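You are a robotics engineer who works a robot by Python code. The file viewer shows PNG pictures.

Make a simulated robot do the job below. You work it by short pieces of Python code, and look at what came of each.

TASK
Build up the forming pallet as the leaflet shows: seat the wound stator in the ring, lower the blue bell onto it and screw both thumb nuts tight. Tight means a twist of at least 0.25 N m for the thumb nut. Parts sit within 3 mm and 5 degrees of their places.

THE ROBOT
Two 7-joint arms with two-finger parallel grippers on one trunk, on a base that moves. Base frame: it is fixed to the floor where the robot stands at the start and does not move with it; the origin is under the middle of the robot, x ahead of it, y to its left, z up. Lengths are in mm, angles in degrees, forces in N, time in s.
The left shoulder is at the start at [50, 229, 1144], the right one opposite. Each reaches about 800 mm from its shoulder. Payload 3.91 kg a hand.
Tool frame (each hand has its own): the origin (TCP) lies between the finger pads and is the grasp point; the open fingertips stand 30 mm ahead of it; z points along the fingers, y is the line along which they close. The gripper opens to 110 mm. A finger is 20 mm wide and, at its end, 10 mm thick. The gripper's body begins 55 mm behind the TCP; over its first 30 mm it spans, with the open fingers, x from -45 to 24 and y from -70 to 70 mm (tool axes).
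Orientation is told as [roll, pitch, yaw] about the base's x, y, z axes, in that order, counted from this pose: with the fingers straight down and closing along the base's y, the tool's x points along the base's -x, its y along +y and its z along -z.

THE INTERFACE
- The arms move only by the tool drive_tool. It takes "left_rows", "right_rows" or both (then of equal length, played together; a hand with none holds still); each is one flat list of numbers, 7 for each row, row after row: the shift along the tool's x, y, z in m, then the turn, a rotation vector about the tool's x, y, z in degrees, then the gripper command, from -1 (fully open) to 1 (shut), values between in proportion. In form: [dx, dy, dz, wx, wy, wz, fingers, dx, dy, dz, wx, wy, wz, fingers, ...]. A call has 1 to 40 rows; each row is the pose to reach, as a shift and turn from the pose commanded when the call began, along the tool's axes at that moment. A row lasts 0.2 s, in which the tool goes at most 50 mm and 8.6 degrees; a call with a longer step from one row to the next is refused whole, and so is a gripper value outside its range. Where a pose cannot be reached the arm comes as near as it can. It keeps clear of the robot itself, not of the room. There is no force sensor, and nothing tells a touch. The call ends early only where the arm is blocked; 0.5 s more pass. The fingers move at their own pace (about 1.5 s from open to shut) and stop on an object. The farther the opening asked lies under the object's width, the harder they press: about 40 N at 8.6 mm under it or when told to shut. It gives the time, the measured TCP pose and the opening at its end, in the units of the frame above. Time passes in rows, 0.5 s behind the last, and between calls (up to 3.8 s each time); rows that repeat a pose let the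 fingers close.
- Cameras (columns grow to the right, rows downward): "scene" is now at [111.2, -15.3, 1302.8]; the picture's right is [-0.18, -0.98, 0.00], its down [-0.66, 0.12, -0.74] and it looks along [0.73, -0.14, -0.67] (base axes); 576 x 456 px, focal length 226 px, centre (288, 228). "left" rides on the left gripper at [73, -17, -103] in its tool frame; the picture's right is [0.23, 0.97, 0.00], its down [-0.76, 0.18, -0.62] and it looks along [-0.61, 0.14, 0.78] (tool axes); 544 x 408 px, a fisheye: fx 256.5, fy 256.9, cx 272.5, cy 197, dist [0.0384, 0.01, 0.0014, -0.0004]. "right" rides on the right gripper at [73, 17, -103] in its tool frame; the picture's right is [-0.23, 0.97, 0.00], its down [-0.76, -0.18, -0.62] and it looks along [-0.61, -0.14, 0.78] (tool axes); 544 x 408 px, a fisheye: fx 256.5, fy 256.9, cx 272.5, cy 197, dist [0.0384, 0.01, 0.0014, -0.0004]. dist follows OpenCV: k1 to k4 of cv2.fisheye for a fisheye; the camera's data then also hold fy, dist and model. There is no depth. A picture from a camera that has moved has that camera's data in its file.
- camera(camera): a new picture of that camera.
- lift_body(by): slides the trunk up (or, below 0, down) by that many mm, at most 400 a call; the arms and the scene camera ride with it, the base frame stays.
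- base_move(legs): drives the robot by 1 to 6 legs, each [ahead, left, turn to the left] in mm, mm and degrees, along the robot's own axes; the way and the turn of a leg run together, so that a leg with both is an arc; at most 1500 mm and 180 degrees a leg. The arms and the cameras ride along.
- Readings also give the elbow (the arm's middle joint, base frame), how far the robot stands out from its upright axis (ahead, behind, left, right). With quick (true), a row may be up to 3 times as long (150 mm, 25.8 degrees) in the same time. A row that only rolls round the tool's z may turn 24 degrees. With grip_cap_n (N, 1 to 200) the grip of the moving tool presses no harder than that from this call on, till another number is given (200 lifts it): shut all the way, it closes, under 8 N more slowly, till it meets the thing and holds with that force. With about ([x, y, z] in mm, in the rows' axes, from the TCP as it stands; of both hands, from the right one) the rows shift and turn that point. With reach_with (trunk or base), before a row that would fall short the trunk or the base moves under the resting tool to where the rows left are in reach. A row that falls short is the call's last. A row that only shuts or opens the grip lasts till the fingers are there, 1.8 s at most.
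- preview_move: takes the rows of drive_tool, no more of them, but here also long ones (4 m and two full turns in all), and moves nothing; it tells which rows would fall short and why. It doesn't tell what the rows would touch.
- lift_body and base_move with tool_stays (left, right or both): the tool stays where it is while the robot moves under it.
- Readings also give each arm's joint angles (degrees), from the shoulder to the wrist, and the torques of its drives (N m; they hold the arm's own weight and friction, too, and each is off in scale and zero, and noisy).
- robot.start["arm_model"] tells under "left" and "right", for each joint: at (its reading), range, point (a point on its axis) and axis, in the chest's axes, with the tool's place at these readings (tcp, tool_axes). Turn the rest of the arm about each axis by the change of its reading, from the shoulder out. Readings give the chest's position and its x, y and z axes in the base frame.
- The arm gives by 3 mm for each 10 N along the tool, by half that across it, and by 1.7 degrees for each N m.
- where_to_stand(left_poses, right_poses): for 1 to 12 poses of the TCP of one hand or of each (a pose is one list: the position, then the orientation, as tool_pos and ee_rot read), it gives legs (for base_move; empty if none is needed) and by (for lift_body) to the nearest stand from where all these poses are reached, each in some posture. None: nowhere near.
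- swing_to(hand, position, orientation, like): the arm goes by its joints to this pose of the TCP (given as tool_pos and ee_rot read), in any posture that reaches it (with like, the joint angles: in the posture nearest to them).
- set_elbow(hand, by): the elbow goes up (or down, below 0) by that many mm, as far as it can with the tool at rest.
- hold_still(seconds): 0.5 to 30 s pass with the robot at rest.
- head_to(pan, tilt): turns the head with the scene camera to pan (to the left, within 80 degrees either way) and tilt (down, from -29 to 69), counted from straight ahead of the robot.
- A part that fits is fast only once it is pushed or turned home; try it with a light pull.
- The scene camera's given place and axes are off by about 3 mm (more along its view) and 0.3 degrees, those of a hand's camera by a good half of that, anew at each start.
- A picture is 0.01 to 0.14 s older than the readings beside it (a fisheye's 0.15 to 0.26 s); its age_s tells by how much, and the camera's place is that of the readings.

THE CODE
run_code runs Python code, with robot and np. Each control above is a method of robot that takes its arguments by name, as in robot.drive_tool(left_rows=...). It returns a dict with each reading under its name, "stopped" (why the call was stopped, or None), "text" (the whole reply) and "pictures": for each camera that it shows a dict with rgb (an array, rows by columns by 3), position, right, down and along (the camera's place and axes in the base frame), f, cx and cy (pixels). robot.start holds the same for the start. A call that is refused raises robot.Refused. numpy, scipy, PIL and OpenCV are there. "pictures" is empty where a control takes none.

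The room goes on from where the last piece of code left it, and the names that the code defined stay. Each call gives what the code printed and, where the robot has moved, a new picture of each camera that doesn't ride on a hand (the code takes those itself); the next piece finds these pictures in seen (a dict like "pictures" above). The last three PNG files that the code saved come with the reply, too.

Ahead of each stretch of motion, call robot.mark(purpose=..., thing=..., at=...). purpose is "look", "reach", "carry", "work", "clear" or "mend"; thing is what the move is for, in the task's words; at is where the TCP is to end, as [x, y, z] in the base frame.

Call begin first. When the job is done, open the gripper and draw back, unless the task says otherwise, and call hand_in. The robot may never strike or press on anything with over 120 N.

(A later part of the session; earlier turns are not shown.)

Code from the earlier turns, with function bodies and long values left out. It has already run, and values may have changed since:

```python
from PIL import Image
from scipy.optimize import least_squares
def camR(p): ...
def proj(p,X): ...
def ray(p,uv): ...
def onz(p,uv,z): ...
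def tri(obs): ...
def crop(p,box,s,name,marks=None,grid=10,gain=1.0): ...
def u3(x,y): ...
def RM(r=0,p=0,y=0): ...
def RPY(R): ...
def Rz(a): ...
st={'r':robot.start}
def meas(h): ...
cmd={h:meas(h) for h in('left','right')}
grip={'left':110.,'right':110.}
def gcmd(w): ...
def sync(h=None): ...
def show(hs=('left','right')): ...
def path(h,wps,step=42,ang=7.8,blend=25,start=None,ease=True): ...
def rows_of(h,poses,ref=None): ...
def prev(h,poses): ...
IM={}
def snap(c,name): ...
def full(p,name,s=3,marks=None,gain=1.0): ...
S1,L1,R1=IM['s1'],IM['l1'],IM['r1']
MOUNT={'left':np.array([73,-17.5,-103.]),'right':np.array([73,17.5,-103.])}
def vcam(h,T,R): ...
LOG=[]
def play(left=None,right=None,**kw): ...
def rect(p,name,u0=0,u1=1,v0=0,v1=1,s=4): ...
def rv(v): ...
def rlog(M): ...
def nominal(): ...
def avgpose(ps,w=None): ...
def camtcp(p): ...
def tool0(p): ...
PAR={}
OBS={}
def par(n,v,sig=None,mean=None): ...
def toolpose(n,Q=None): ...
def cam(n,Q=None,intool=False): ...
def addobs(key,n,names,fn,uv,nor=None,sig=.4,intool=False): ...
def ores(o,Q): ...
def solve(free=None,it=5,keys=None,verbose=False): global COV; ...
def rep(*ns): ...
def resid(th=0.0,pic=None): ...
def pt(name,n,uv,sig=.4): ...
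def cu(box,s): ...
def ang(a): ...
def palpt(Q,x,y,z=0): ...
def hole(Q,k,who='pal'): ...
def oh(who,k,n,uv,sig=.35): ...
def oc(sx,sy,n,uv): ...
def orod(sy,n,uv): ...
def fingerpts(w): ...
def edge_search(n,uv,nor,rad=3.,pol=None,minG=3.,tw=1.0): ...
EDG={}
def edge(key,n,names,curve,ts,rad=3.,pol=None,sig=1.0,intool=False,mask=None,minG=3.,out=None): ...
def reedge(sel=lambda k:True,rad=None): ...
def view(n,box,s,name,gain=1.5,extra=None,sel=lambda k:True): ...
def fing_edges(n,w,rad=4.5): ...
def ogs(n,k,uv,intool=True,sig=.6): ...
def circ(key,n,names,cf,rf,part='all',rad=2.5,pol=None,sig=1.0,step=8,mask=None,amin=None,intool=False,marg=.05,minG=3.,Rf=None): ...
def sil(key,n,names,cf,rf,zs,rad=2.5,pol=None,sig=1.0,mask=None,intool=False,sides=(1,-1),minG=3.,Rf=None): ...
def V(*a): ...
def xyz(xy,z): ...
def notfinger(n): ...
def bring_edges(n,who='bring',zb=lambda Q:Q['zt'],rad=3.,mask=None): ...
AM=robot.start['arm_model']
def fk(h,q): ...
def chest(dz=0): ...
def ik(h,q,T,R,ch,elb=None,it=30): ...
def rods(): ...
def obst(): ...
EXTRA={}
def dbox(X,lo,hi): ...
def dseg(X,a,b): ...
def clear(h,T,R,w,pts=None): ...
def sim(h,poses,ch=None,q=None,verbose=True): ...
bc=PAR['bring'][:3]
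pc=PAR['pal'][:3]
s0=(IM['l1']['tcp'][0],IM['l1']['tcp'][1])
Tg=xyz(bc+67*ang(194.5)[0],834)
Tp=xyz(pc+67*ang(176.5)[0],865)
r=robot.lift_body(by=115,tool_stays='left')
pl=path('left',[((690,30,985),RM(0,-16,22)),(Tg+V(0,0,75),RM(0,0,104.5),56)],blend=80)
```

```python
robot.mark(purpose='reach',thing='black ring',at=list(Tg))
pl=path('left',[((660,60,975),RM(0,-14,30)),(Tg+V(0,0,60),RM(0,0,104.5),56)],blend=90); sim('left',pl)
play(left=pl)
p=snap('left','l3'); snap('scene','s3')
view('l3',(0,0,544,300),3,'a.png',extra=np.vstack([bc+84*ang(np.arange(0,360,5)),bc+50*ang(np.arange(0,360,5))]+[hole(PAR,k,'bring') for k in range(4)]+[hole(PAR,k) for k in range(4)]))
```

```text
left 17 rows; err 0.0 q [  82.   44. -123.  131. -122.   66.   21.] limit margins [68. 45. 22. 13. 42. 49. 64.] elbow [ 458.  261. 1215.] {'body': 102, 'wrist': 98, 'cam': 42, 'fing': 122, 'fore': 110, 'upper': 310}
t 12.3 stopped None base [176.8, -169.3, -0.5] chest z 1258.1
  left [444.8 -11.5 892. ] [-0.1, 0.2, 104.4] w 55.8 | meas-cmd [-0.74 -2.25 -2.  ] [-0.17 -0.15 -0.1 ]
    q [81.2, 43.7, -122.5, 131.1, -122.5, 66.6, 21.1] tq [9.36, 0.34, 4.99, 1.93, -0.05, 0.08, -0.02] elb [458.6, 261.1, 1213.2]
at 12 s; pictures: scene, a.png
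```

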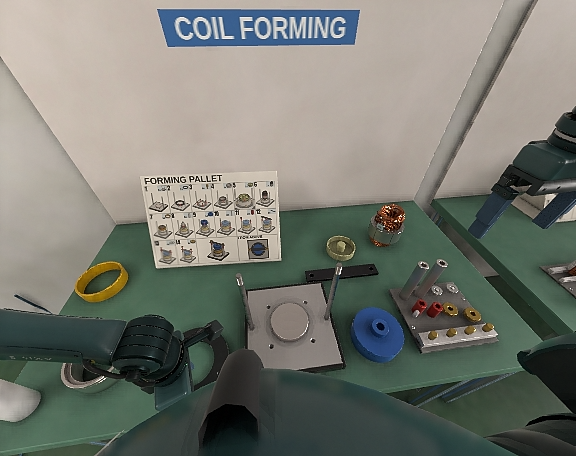

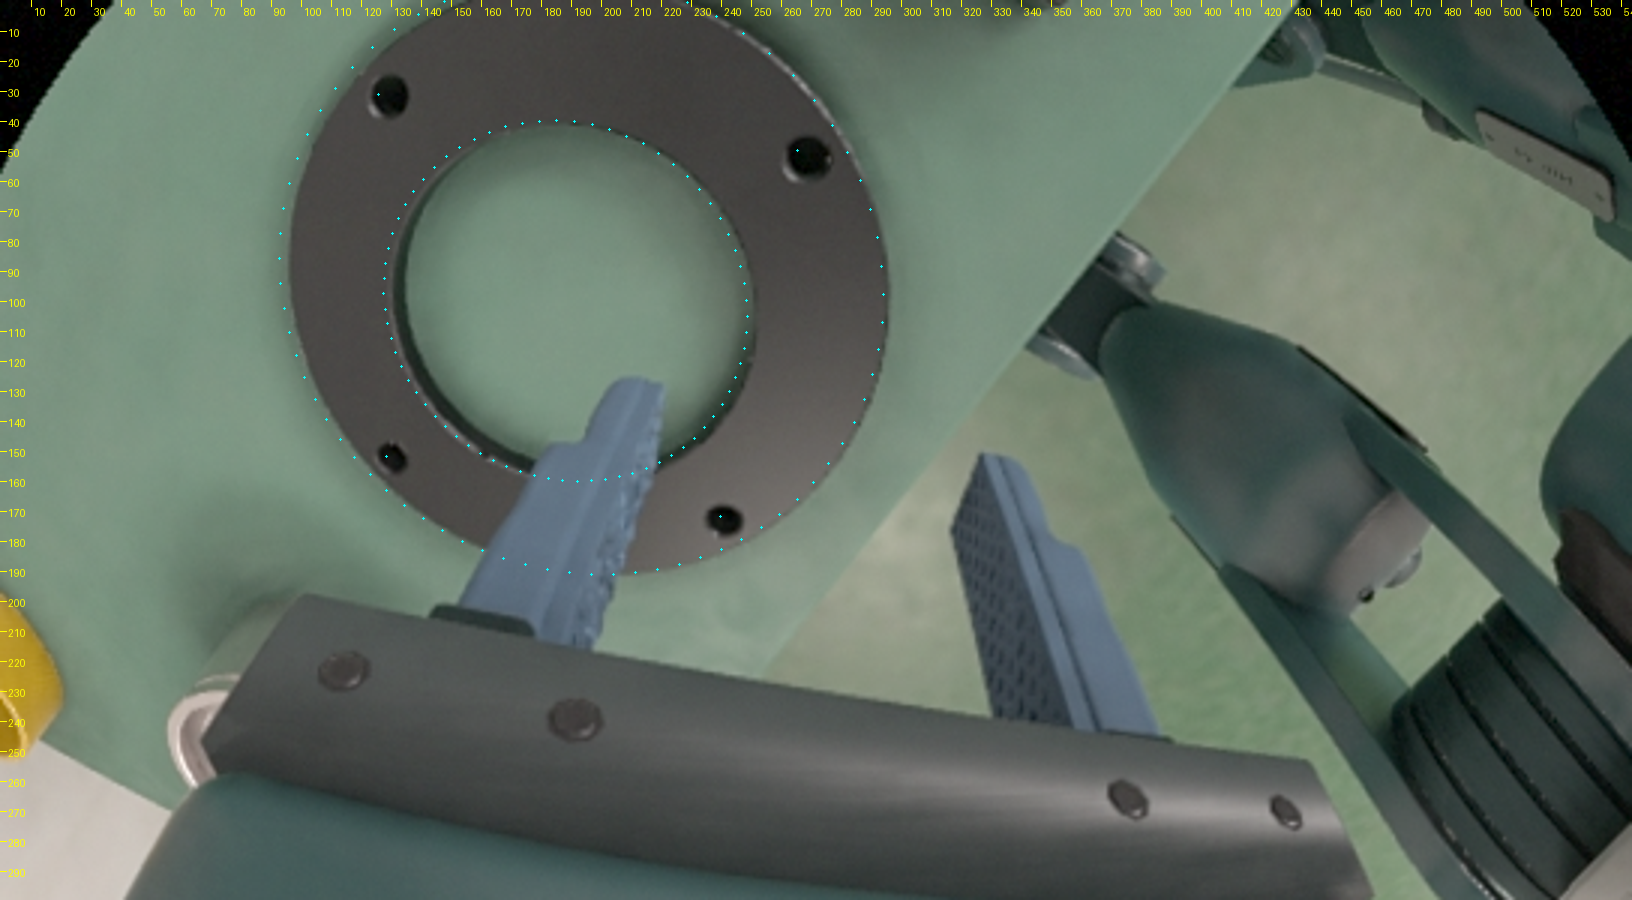

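```python
p=IM['l3']; print('reading',p['tcp'][0],RPY(p['tcp'][1]),'cam',camtcp(p)[0],RPY(camtcp(p)[1]),'cmd',cmd['left'][0],RPY(cmd['left'][1]))
def fkw(h,r=None):
    r=r or st['r']; p,R,pts,_=fk(h,r[h+'_joint angles']); M=np.array(r['chest axes']).T; U,_,Vt=np.linalg.svd(M); M=U@Vt
    return M@p+r['chest position'],M@R
print('fk',fkw('left')[0],RPY(fkw('left')[1]), st['r']['chest position'],st['r']['chest axes'])
for r,c in LOG: print(r['chest position'],r['chest axes'])
a=cu((0,0),3)
oh('bring',3,'l3',a(387,97),.7);oh('bring',2,'l3',a(806,159),.7);oh('bring',0,'l3',a(391,458),.7);oh('bring',1,'l3',a(724,520),.7)
solve(['n_l3','bring'])
bring_edges('l3',rad=3,mask=notfinger('l3')); fing_edges('l3',55.8,2.5)
b=lambda x,y:u3(x,y)
oh('pal',2,'r2',b(1265,152),.6);oh('pal',1,'r2',b(1396,153),.6);oh('pal',0,'r2',b(1379,297),.6);oh('pal',3,'r2',b(1258,304),.6);orod(-1,'r2',b(1417,377));pt('bellh','r2',b(1036,169),.6)
solve(); reedge(lambda k:k[1]=='l3',2); solve()
rep('pal','pald','bring','brd','zt','boss','m_left','m_right','n_l3','n_l1','n_l0','fing'); resid(.5,'l3');resid(.3,'r2')
print(toolpose('l3')[0],RPY(toolpose('l3')[1]))
view('l3',(85,0,305,200),7,'a.png')
```

```text
reading [444.8 -11.5 892. ] [ -0.1   0.2 104.4] cam [443.99 -11.66 892.97] [ -0.09   0.15 104.41] cmd [445.54  -9.25 894.  ] [  0.    0.  104.5]
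fk [444.92 -12.92 893.17] [ -0.11   0.22 104.48] [173.8, -169.6, 1258.1] [[1.0, -0.0074, 0.0], [0.0074, 1.0, 0.0], [0.0, 0.0, 1.0]]
[174.1, -168.8, 1142.9] [[1.0, -0.0074, 0.0], [0.0074, 1.0, 0.0], [0.0, 0.0, 1.0]]
[174.2, -168.9, 1142.9] [[1.0, -0.0074, -0.0001], [0.0074, 1.0, 0.0001], [0.0001, -0.0001, 1.0]]
[173.8, -169.6, 1258.1] [[1.0, -0.0074, 0.0], [0.0074, 1.0, 0.0], [0.0, 0.0, 1.0]]
pal [ 552.51 -238.59  822.19   -3.41] +- [0.43 0.33 1.08 0.09]
pald [ 73.96 110.42 110.73  99.78 229.42] +- [0.16 0.31 0.3  0.35 0.65]
bring [508.9    7.24 808.32  14.43] +- [0.37 0.46 0.95 0.14]
brd [83.67 49.77] +- [0.23 0.19]
zt [799.7] +- [1.]
boss [49.32 14.54] +- [0.54 1.53]
m_left [ 0.83  1.6  -0.25 -0.11  0.08 -0.12] +- [0.2  0.28 0.66 0.11 0.11 0.06]
m_right [ 1.82 -1.89 -2.04 -0.09 -0.23 -0.  ] +- [0.21 0.29 0.66 0.12 0.11 0.06]
n_l3 [ 0.38  0.08  0.2   0.01 -0.05  0.02] +- [0.36 0.34 0.36 0.08 0.08 0.08]
n_l1 [-0.29  0.4  -0.06  0.02 -0.02 -0.01] +- [0.32 0.33 0.35 0.06 0.07 0.07]
n_l0 [-0.17 -0.25 -0.03 -0.04  0.01 -0.02] +- [0.36 0.34 0.34 0.06 0.07 0.06]
fing [ 0.66  9.75 30.  ] +- [0.22 0.11 0.29]
(('bring', 'h', 2), 'l3') [-0.24 -1.11]
(('f tipx', -1), 'l3') rms 1.34 med 1.46 n 3
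(('pal', 'h', 1), 'r2') [-0.4   0.48]
[444.78 -11.5  892.68] [ -0.14   0.18 104.43]
at 12 s; pictures: a.png
```

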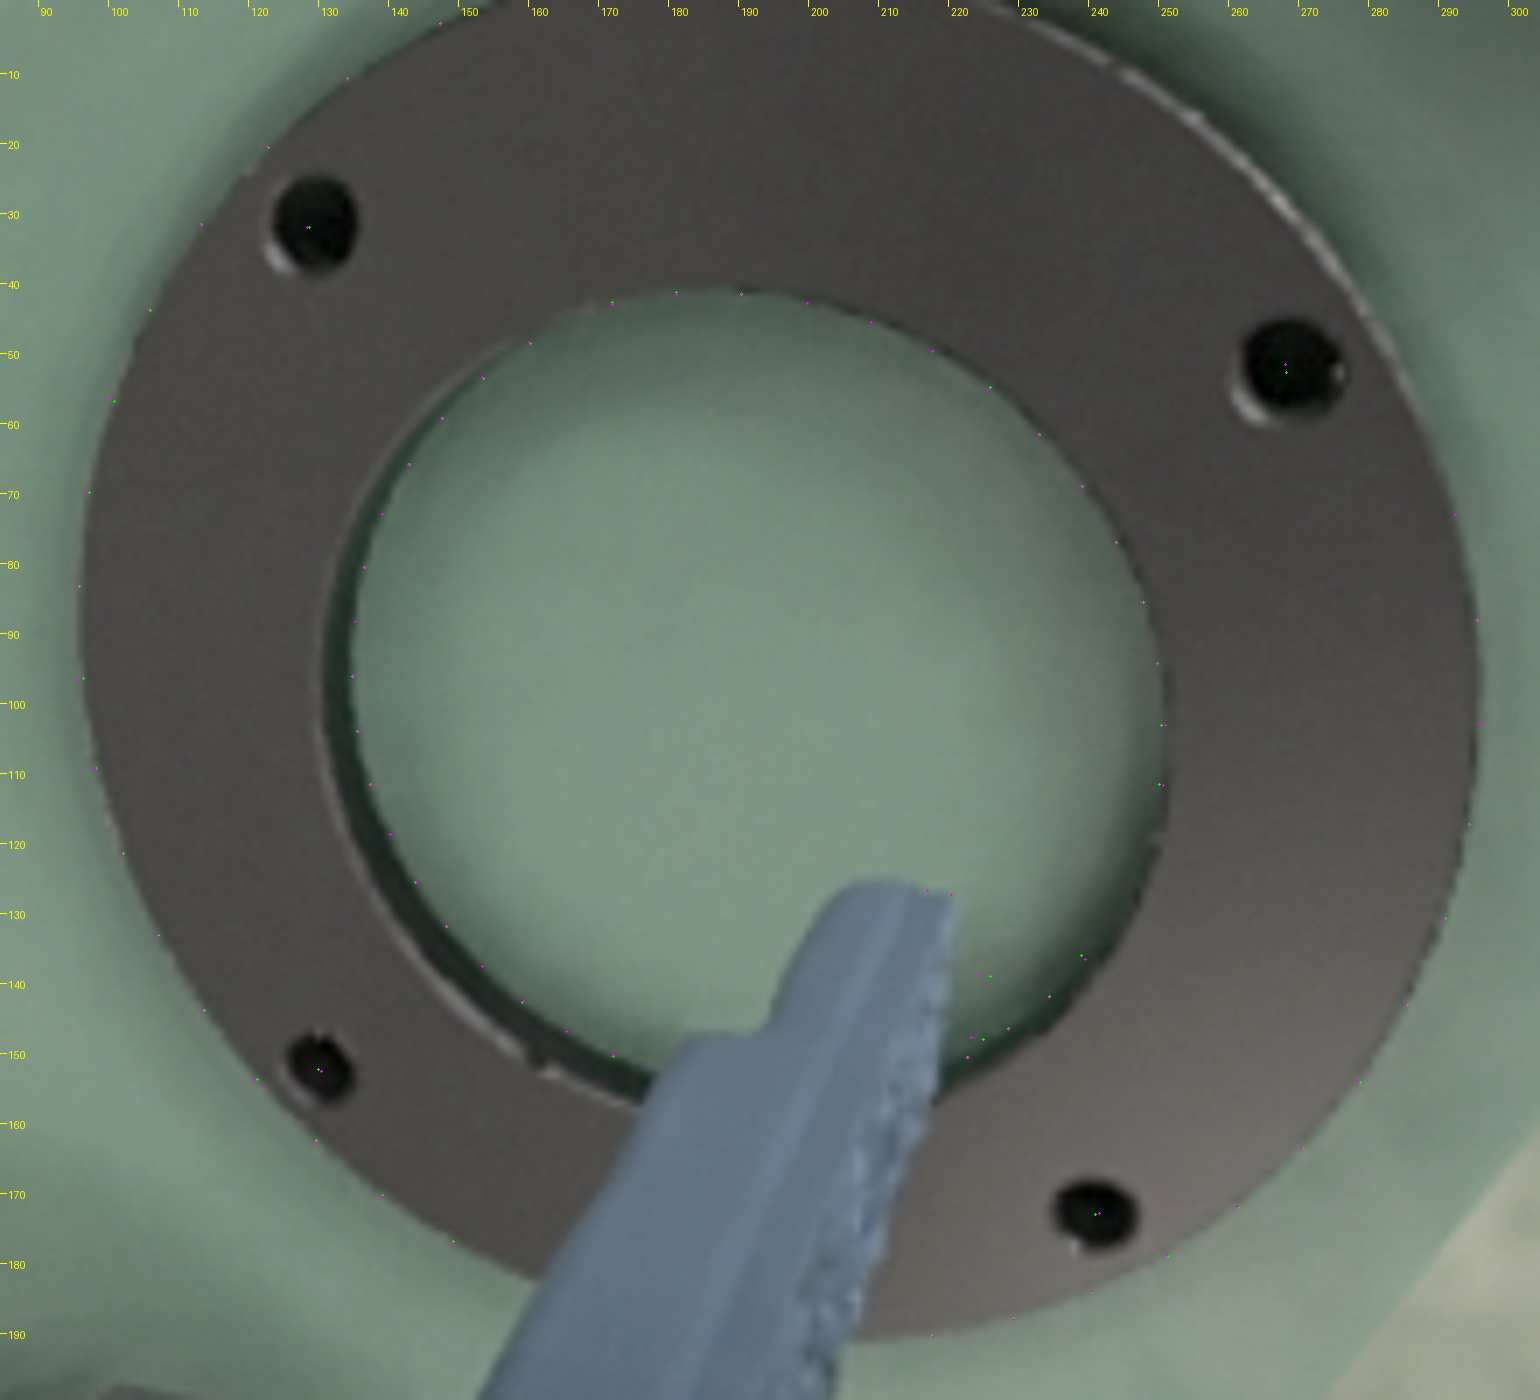

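```python
for k in [k for k in OBS if k[1]=='l3' and str(k[0][0]).startswith('f ')]: OBS.pop(k); EDG.pop(k)
TR={'left':[],'right':[]}
def bestnow(h):
    p=robot.camera(camera=h)['pictures'][h]; p['cam']=h
    return avgpose([meas(h),camtcp(p),fkw(h)],[1,1,.5])
def track(h,m=None,verbose=True,keep=8):
    """hand at rest and free: refine my estimate of the commanded pose"""
    m=m or bestnow(h); TR[h].append([cmd[h][0].copy(),cmd[h][1].copy(),m[0],m[1]]); TR[h]=TR[h][-keep:]
    c0=cmd[h][0]; wts=[1/np.hypot(.35,np.linalg.norm(s[0]-c0)/600) for s in TR[h]]
    def res(x):
        G=rv(x[3:]); return np.concatenate([np.r_[(G@(s[0]-c0)+c0+x[:3]-s[2])*w,rlog(G@s[1]@s[3].T)*w*5] for s,w in zip(TR[h],wts)])
    x=least_squares(res,np.zeros(6)).x; G=rv(x[3:])
    for s in TR[h]: s[0]=G@(s[0]-c0)+c0+x[:3]; s[1]=G@s[1]
    cmd[h]=(TR[h][-1][0].copy(),TR[h][-1][1].copy())
    if verbose: print('track',h,x,'resid',m[0]-cmd[h][0],rlog(m[1]@cmd[h][1].T))
track('left',toolpose('l3'))
bc=PAR['bring'][:3].copy(); by=PAR['bring'][3]
Tg=xyz(bc+66.5*ang(180+by)[0],832.2); Rg=RM(0,0,90+by)
robot.mark(purpose='reach',thing='black ring',at=list(Tg))
pl=path('left',[(Tg+V(0,0,20),Rg,50),(Tg,None,46,14)],step=25)
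play(left=pl); track('left'); snap('left','l4')
play(left=[(Tg,Rg,0)]); snap('left','l5')
print(st['r']['left_width'])
ex=np.vstack([bc+84*ang(np.arange(0,360,5)),bc+50*ang(np.arange(0,360,5))]+[hole(PAR,k,'bring') for k in range(4)])
view('l4',(0,0,400,260),4,'a.png',extra=ex);view('l5',(0,0,400,260),4,'b.png',extra=ex)
```

```text
track left [-0.77 -2.24 -1.32 -0.14 -0.18 -0.07] resid [0. 0. 0.] [ 0.  0. -0.]
t 14.5 stopped None base [176.8, -169.3, -0.5] chest z 1259.6
  left [445.8  -8.2 832.9] [0.4, -0.3, 104.4] w 45.9 | meas-cmd [1.3  1.14 0.7 ] [ 0.19  0.46 -0.03]
    q [73.9, 40.7, -125.4, 122.2, -128.7, 61.1, 20.7] tq [8.94, 1.5, 4.9, 2.41, 0.01, 0.06, 0.11] elb [458.1, 250.1, 1178.5]
track left [ 0.34  0.5   0.88  0.06  0.21 -0.01] resid [0.51 0.4  0.81] [ 0.04  0.21 -0.01]
t 16.1 stopped None base [176.8, -169.3, -0.5] chest z 1259.7
  left [444.1  -8.5 832.2] [-0.1, 0.0, 104.5] w 0.0 | meas-cmd [-0.4   0.84  0.  ] [ 0.02 -0.1   0.07]
    q [73.5, 40.7, -125.4, 122.4, -130.0, 61.3, 21.5] tq [8.45, 0.61, 4.67, 2.01, -0.03, 0.11, 0.11] elb [463.6, 248.2, 1177.4]
0.0
at 16 s; pictures: scene, a.png, b.png
```

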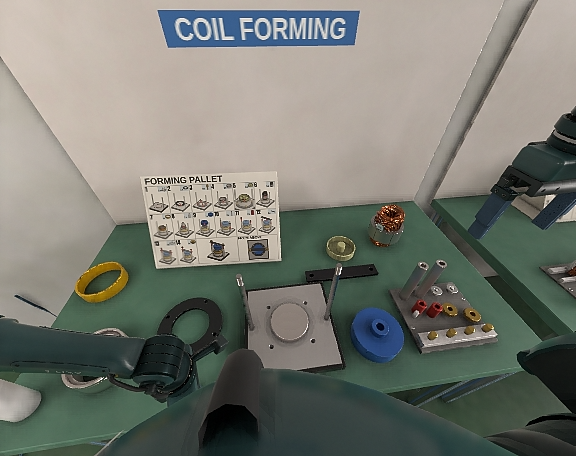

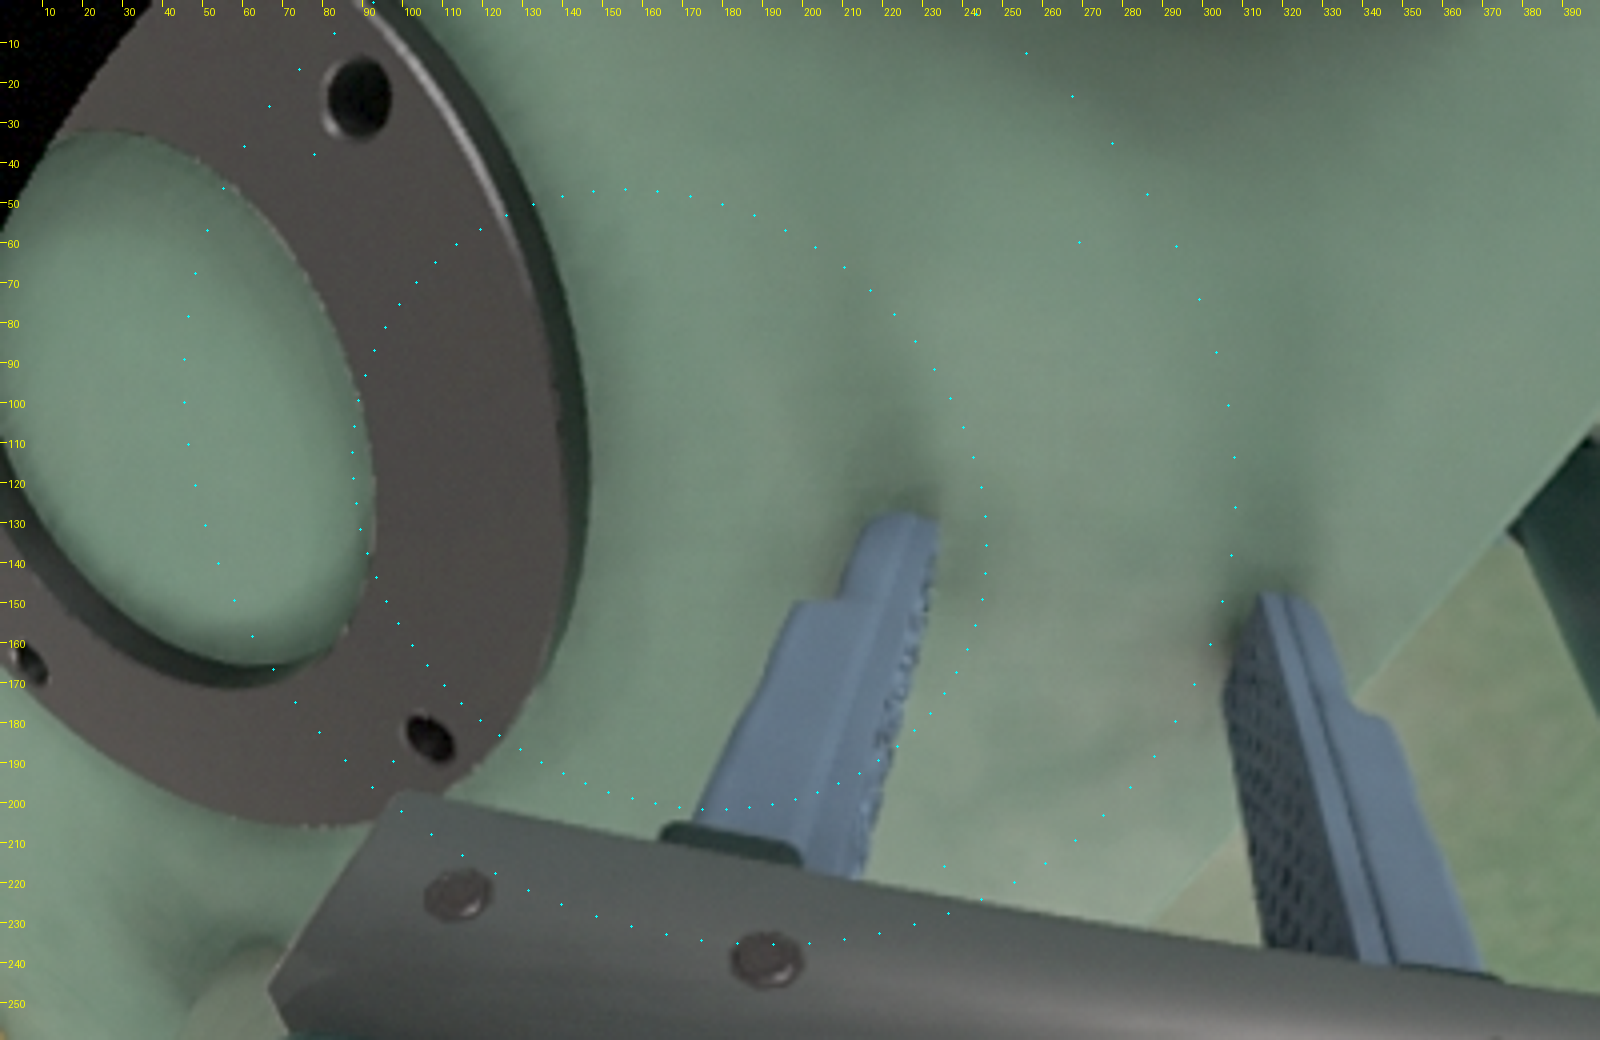

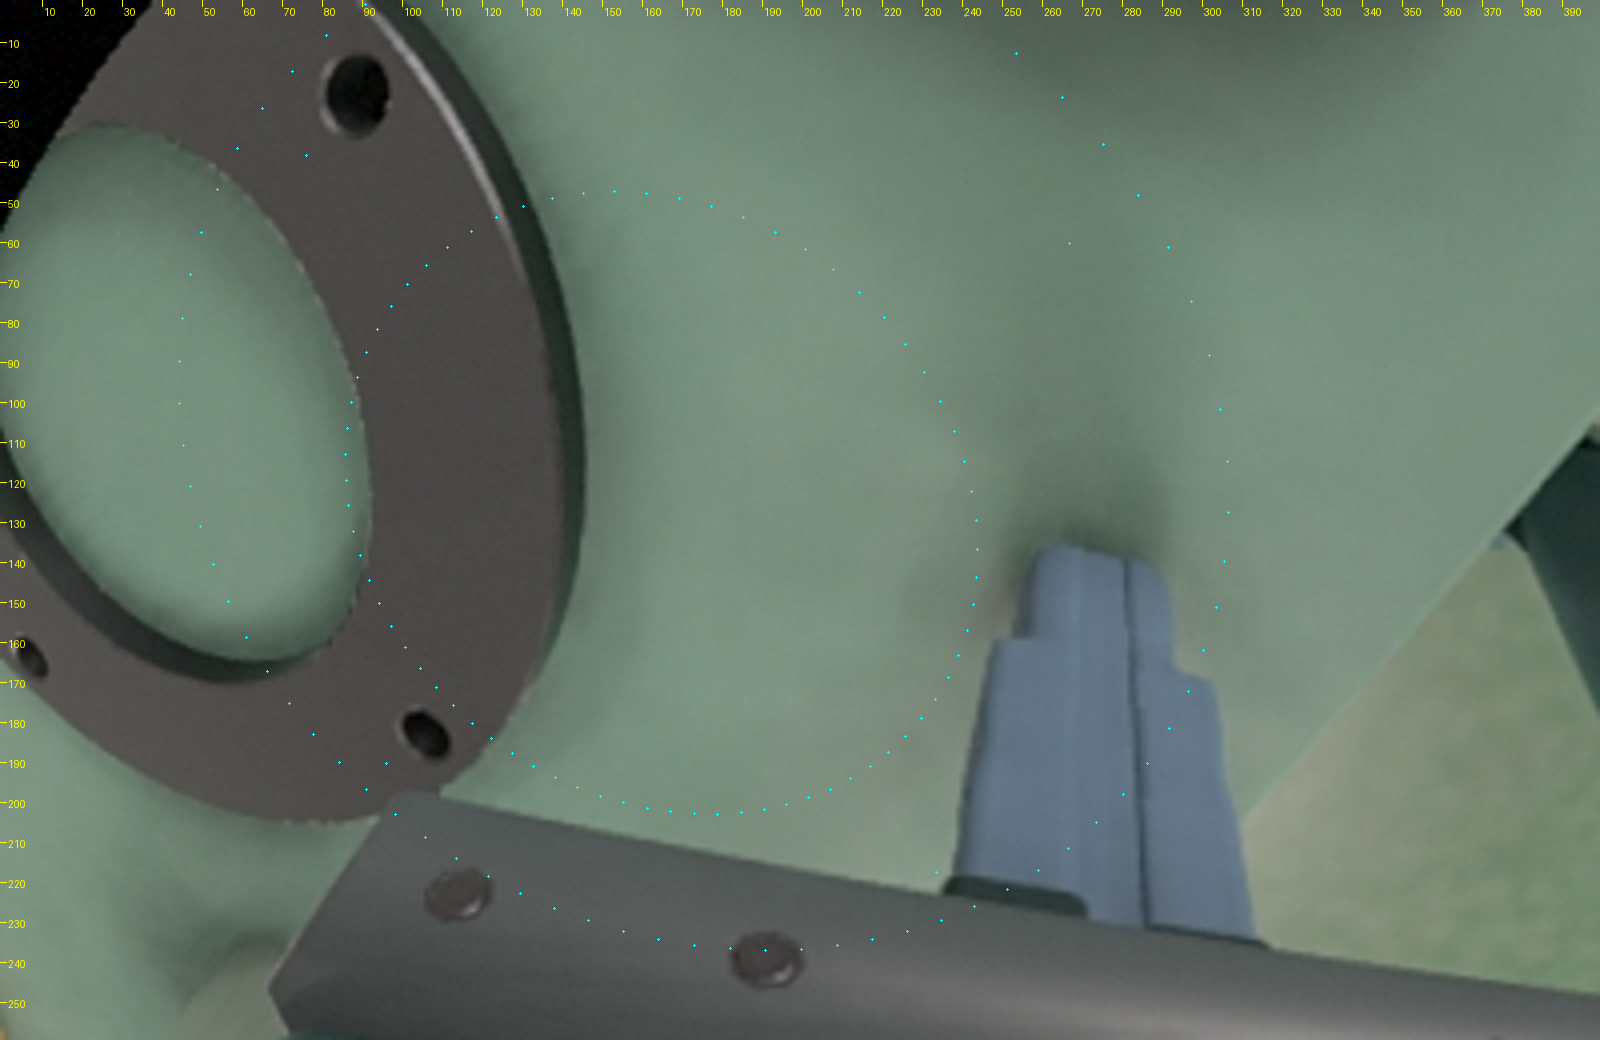

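```python
snap('scene','s4')
a=cu((0,0),4)
h2=onz(cam('l5'),a(354,96),808.3);h1=onz(cam('l5'),a(425,734),808.3);h0=onz(cam('l5'),a(30,657),808.3)
c=(h2+h0)/2; d=h2-c; y=np.degrees(np.arctan2(d[1],d[0]))-225+360; print(h2,h1,h0,c,y)
par('bring2',[c[0],c[1],808.3,y],[20,20,20,10])
def hole_edges(key,n,names,cf,rname,rad=2.,pol=(1,1,1),sig=1.,intool=False,Rf=None,mask=None,part='all',step=20):
    circ(key,n,names+[rname],cf,lambda Q:Q[rname][0],part,rad,pol=pol,sig=sig,step=step,intool=intool,Rf=Rf,mask=mask)
par('bhr',[5.])
body=lambda n:(lambda uv:(uv[:,1]<(180+uv[:,0]*.14 if IM[n]['cam']=='left' else 262-uv[:,0]*.14))&(np.hypot(uv[:,0]-272,uv[:,1]-200)<300))
def mk(n):
    m1=notfinger(n);m2=body(n); return lambda uv:m1(uv)&m2(uv)
for n in('l4','l5'):
    bring_edges(n,'bring2',rad=4,mask=mk(n))
    for k in(1,2): hole_edges(('bring2','he',k),n,['bring2','pald'],lambda Q,k=k:hole(Q,k,'bring2'),'bhr',rad=3)
for k in range(4): hole_edges(('bring','he',k),'l3',['bring','pald'],lambda Q,k=k:hole(Q,k,'bring'),'bhr'); OBS.pop((('bring','h',k),'l3'))
solve(['bring2','bhr']); reedge(lambda k:k[0][0]=='bring2',2); solve(); rep('bring2','bring','bhr','brd','zt','pal','pald','n_l4','n_l5'); resid(.4,'l5')
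view('l5',(0,0,200,220),6,'a.png')
A=IM['s3']['rgb'].astype(int);B=IM['s4']['rgb'].astype(int)
Image.fromarray(np.clip(np.abs(A-B)*4,0,255).astype(np.uint8)).resize((1152,912)).save('b.png')
```

```text
[566.64 -40.19 808.3 ] [538.9   59.71 808.3 ] [639.48  87.6  808.3 ] [603.06  23.7  808.3 ] 15.317247522648245
bring2 [603.26  24.24 808.15  15.33] +- [0.43 0.6  0.83 0.17]
bring [508.81   7.23 808.29  14.33] +- [0.36 0.44 0.88 0.12]
bhr [5.11] +- [0.08]
brd [83.64 49.84] +- [0.19 0.14]
zt [799.67] +- [0.88]
pal [ 552.42 -238.6   822.16   -3.41] +- [0.43 0.33 1.07 0.09]
pald [ 73.95 110.41 110.74  99.78 229.5 ] +- [0.15 0.31 0.3  0.36 0.64]
n_l4 [-0.06 -0.34 -0.34 -0.02  0.03 -0.03] +- [0.31 0.32 0.32 0.08 0.07 0.07]
n_l5 [ 0.06  0.34  0.32  0.01 -0.03  0.03] +- [0.31 0.32 0.32 0.08 0.07 0.07]
(('bring2', 'it'), 'l5') rms 0.55 med -0.42 n 17
(('bring2', 'he', 2), 'l5') rms 0.55 med -0.16 n 18
at 16 s; pictures: a.png, b.png
```

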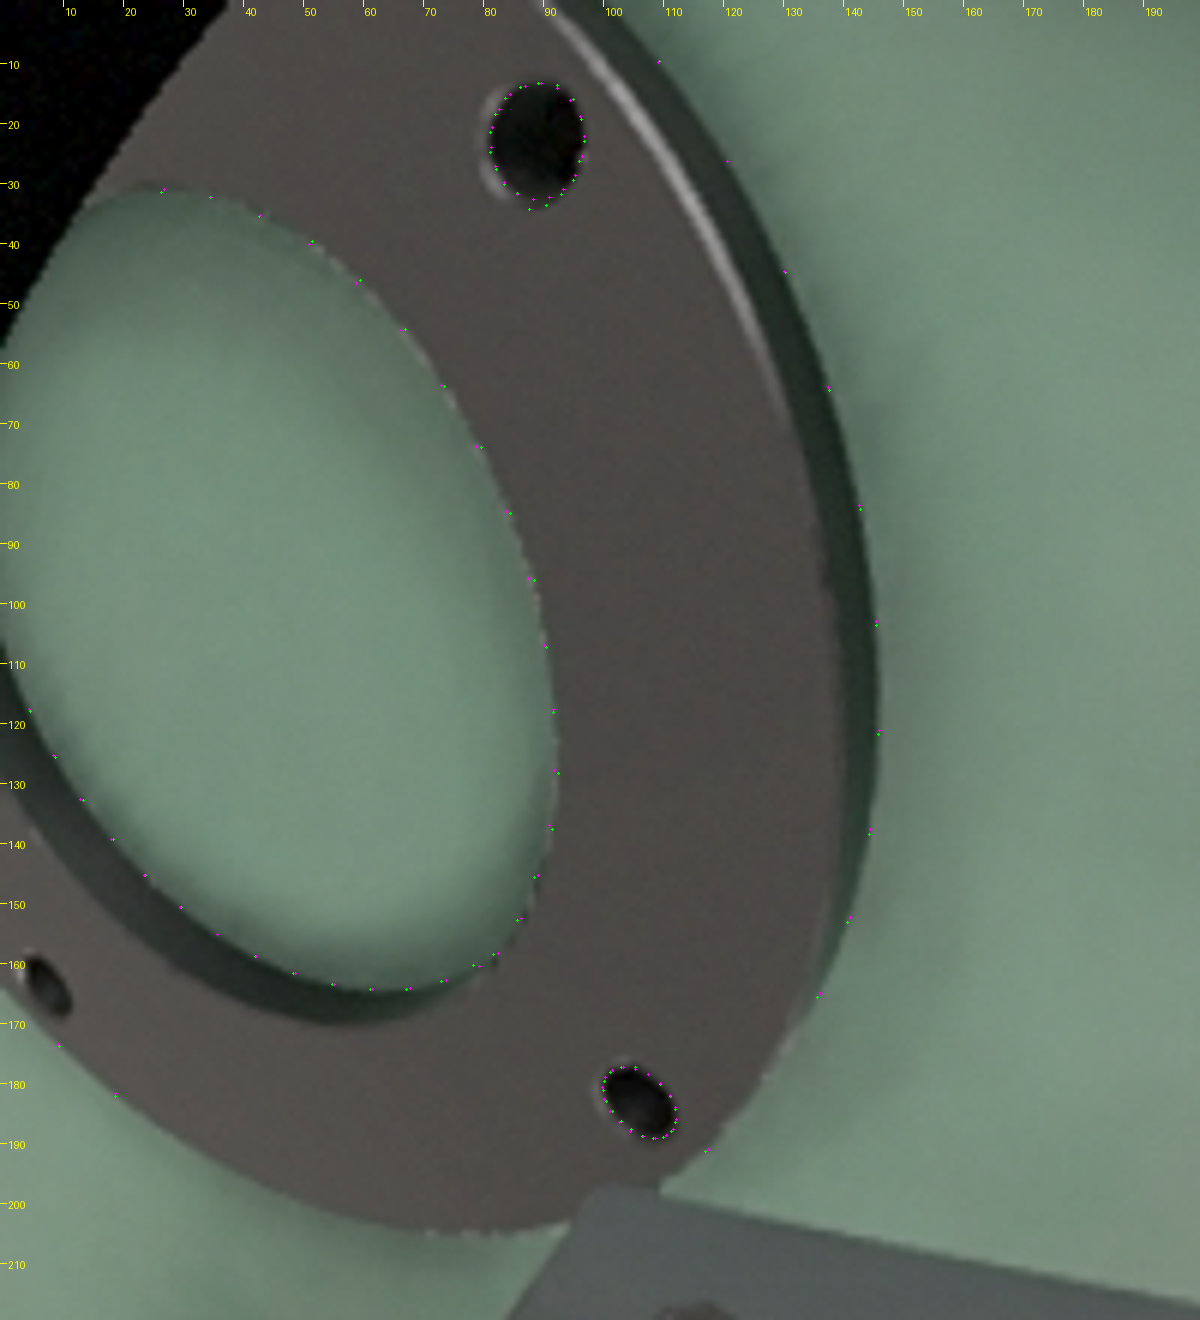

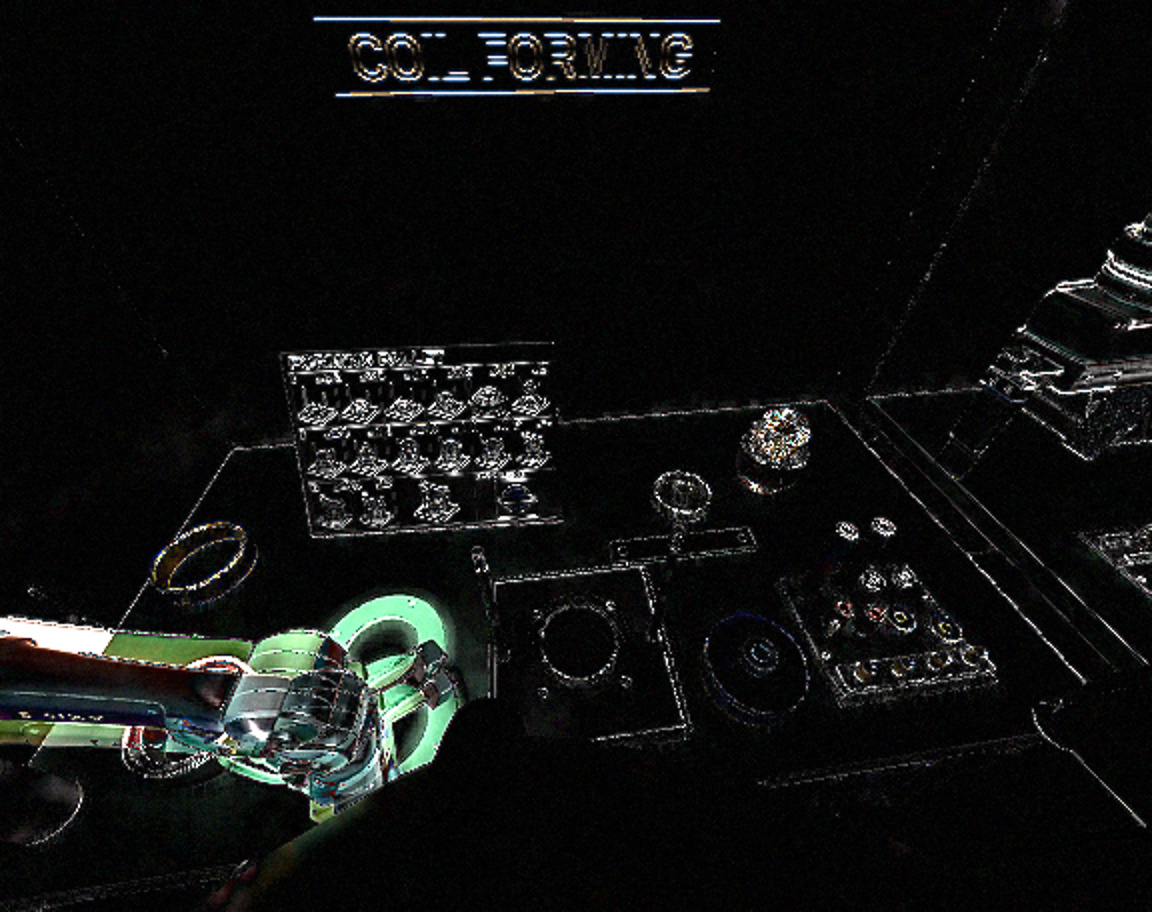

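```python
track('left',toolpose('l5'))
bc=PAR['bring2'][:3].copy(); by=PAR['bring2'][3]
Tg=xyz(bc+66.5*ang(180+by)[0],832.0); Rg=RM(0,0,90+by)
robot.mark(purpose='mend',thing='black ring',at=list(Tg))
grip['left']=50
pl=path('left',[(cmd['left'][0]+V(12,2,30),None,50),(Tg+V(0,0,30),Rg,50),(Tg,None,48,12)],step=28,blend=14); sim('left',pl)
play(left=pl); track('left'); snap('left','l6')
ex=np.vstack([bc+84*ang(np.arange(0,360,5)),bc+50*ang(np.arange(0,360,5))]+[hole(PAR,k,'bring2') for k in range(4)])
view('l6',(0,0,400,260),4,'a.png',extra=ex)
```

```text
track left [-0.1   0.2   0.14  0.01 -0.05  0.01] resid [-0.23  0.38  0.27] [ 0.01 -0.09  0.03]
left 8 rows; err 0.0 q [  78.   39. -123.  107. -114.   56.    3.] limit margins [ 89.  62.  22.  20.  36.  53. 151.] elbow [ 471.  241. 1198.] {'body': 114, 'wrist': 94, 'cam': 33, 'fing': 128, 'fore': 97, 'upper': 337}
t 18.3 stopped None base [176.8, -169.3, -0.5] chest z 1257.9
  left [539.8   7.5 833.5] [0.1, 0.0, 105.5] w 48.0 | meas-cmd [0.68 0.84 1.5 ] [-0.03  0.1   0.17]
    q [78.5, 39.7, -122.2, 107.0, -113.3, 56.2, 3.0] tq [10.44, 0.96, 5.98, 0.71, -0.1, -0.01, 0.17] elb [468.7, 241.5, 1195.9]
track left [-0.04  0.56  0.47  0.01  0.02  0.07] resid [-0.03  1.08  1.22] [-0.    0.12  0.09]
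at 18 s; pictures: scene, a.png
```

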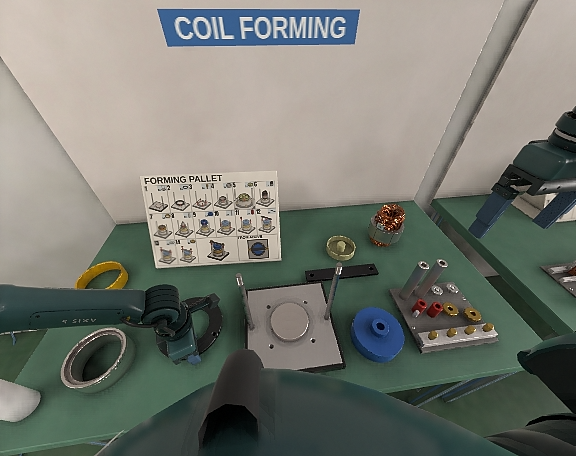

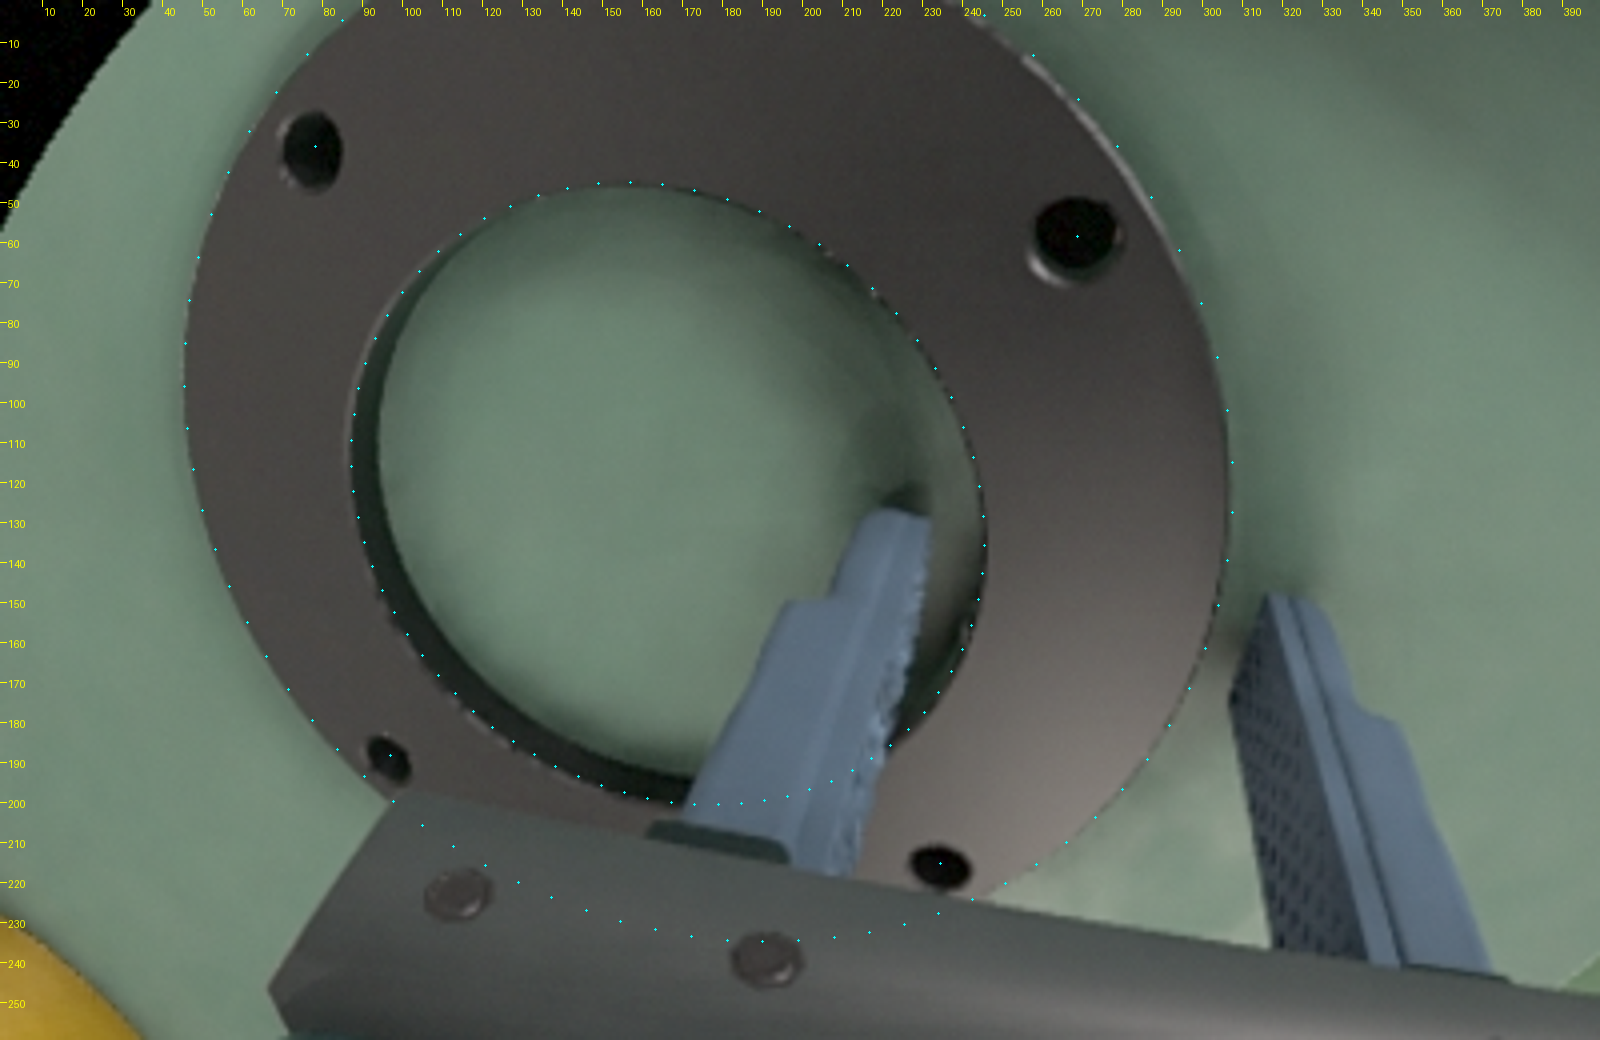

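```python
n='l6'; bring_edges(n,'bring2',rad=2.5,mask=mk(n))
for k in range(4): hole_edges(('bring2','he',k),n,['bring2','pald'],lambda Q,k=k:hole(Q,k,'bring2'),'bhr',rad=2)
solve(); rep('bring2','n_l6','zt'); T,R=toolpose('l6'); print(T,RPY(R)); print('ring in tool',R.T@(PAR['bring2'][:3]-T))
c0=cmd['left'][0]; Tg2=c0+V(0,-.3,832.2-T[2])
robot.mark(purpose='reach',thing='black ring',at=list(Tg2))
play(left=[(Tg2,cmd['left'][1],44),(Tg2,cmd['left'][1],0)]); snap('left','l7')
if st['r']['left_width']>28:
    robot.mark(purpose='carry',thing='black ring',at=list(palpt(PAR,-66.5,0,45)))
    play(left=path('left',[(Tg2+V(0,0,30),None,0)],step=10)); snap('left','l8'); snap('scene','s5')
    full(IM['l8'],'b.png',gain=1.5)
full(IM['l7'],'a.png',gain=1.5)
```

```text
bring2 [603.19  24.41 808.33  15.39] +- [0.33 0.48 0.76 0.12]
n_l6 [-0.   -0.19 -0.39 -0.03  0.01 -0.02] +- [0.28 0.28 0.28 0.07 0.07 0.07]
zt [799.93] +- [0.8]
[539.13   7.73 833.26] [  0.14  -0.01 105.47]
ring in tool [  1.01 -66.24  24.77]
t 19.0 stopped None base [176.8, -169.3, -0.5] chest z 1257.9
  left [540.2   6.1 832.4] [0.0, 0.0, 105.3] w 33.8 | meas-cmd [ 1.11 -0.81  0.99] [-0.01 -0.02 -0.1 ]
    q [78.3, 39.5, -122.2, 106.8, -113.5, 56.1, 3.0] tq [10.87, 1.28, 5.24, 1.25, 0.2, 0.06, 0.23] elb [470.5, 239.6, 1199.2]
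t 20.6 stopped None base [176.8, -169.3, -0.5] chest z 1258.4
  left [538.8   7.5 862.7] [-0.2, 0.1, 105.7] w 0.0 | meas-cmd [-0.29  0.59  1.29] [-0.05 -0.24  0.3 ]
    q [82.3, 41.3, -121.9, 111.2, -111.6, 58.5, 3.8] tq [10.67, 0.62, 6.09, 0.49, 0.11, -0.1, 0.08] elb [467.4, 249.0, 1213.4]
at 21 s; pictures: scene, b.png, a.png
```

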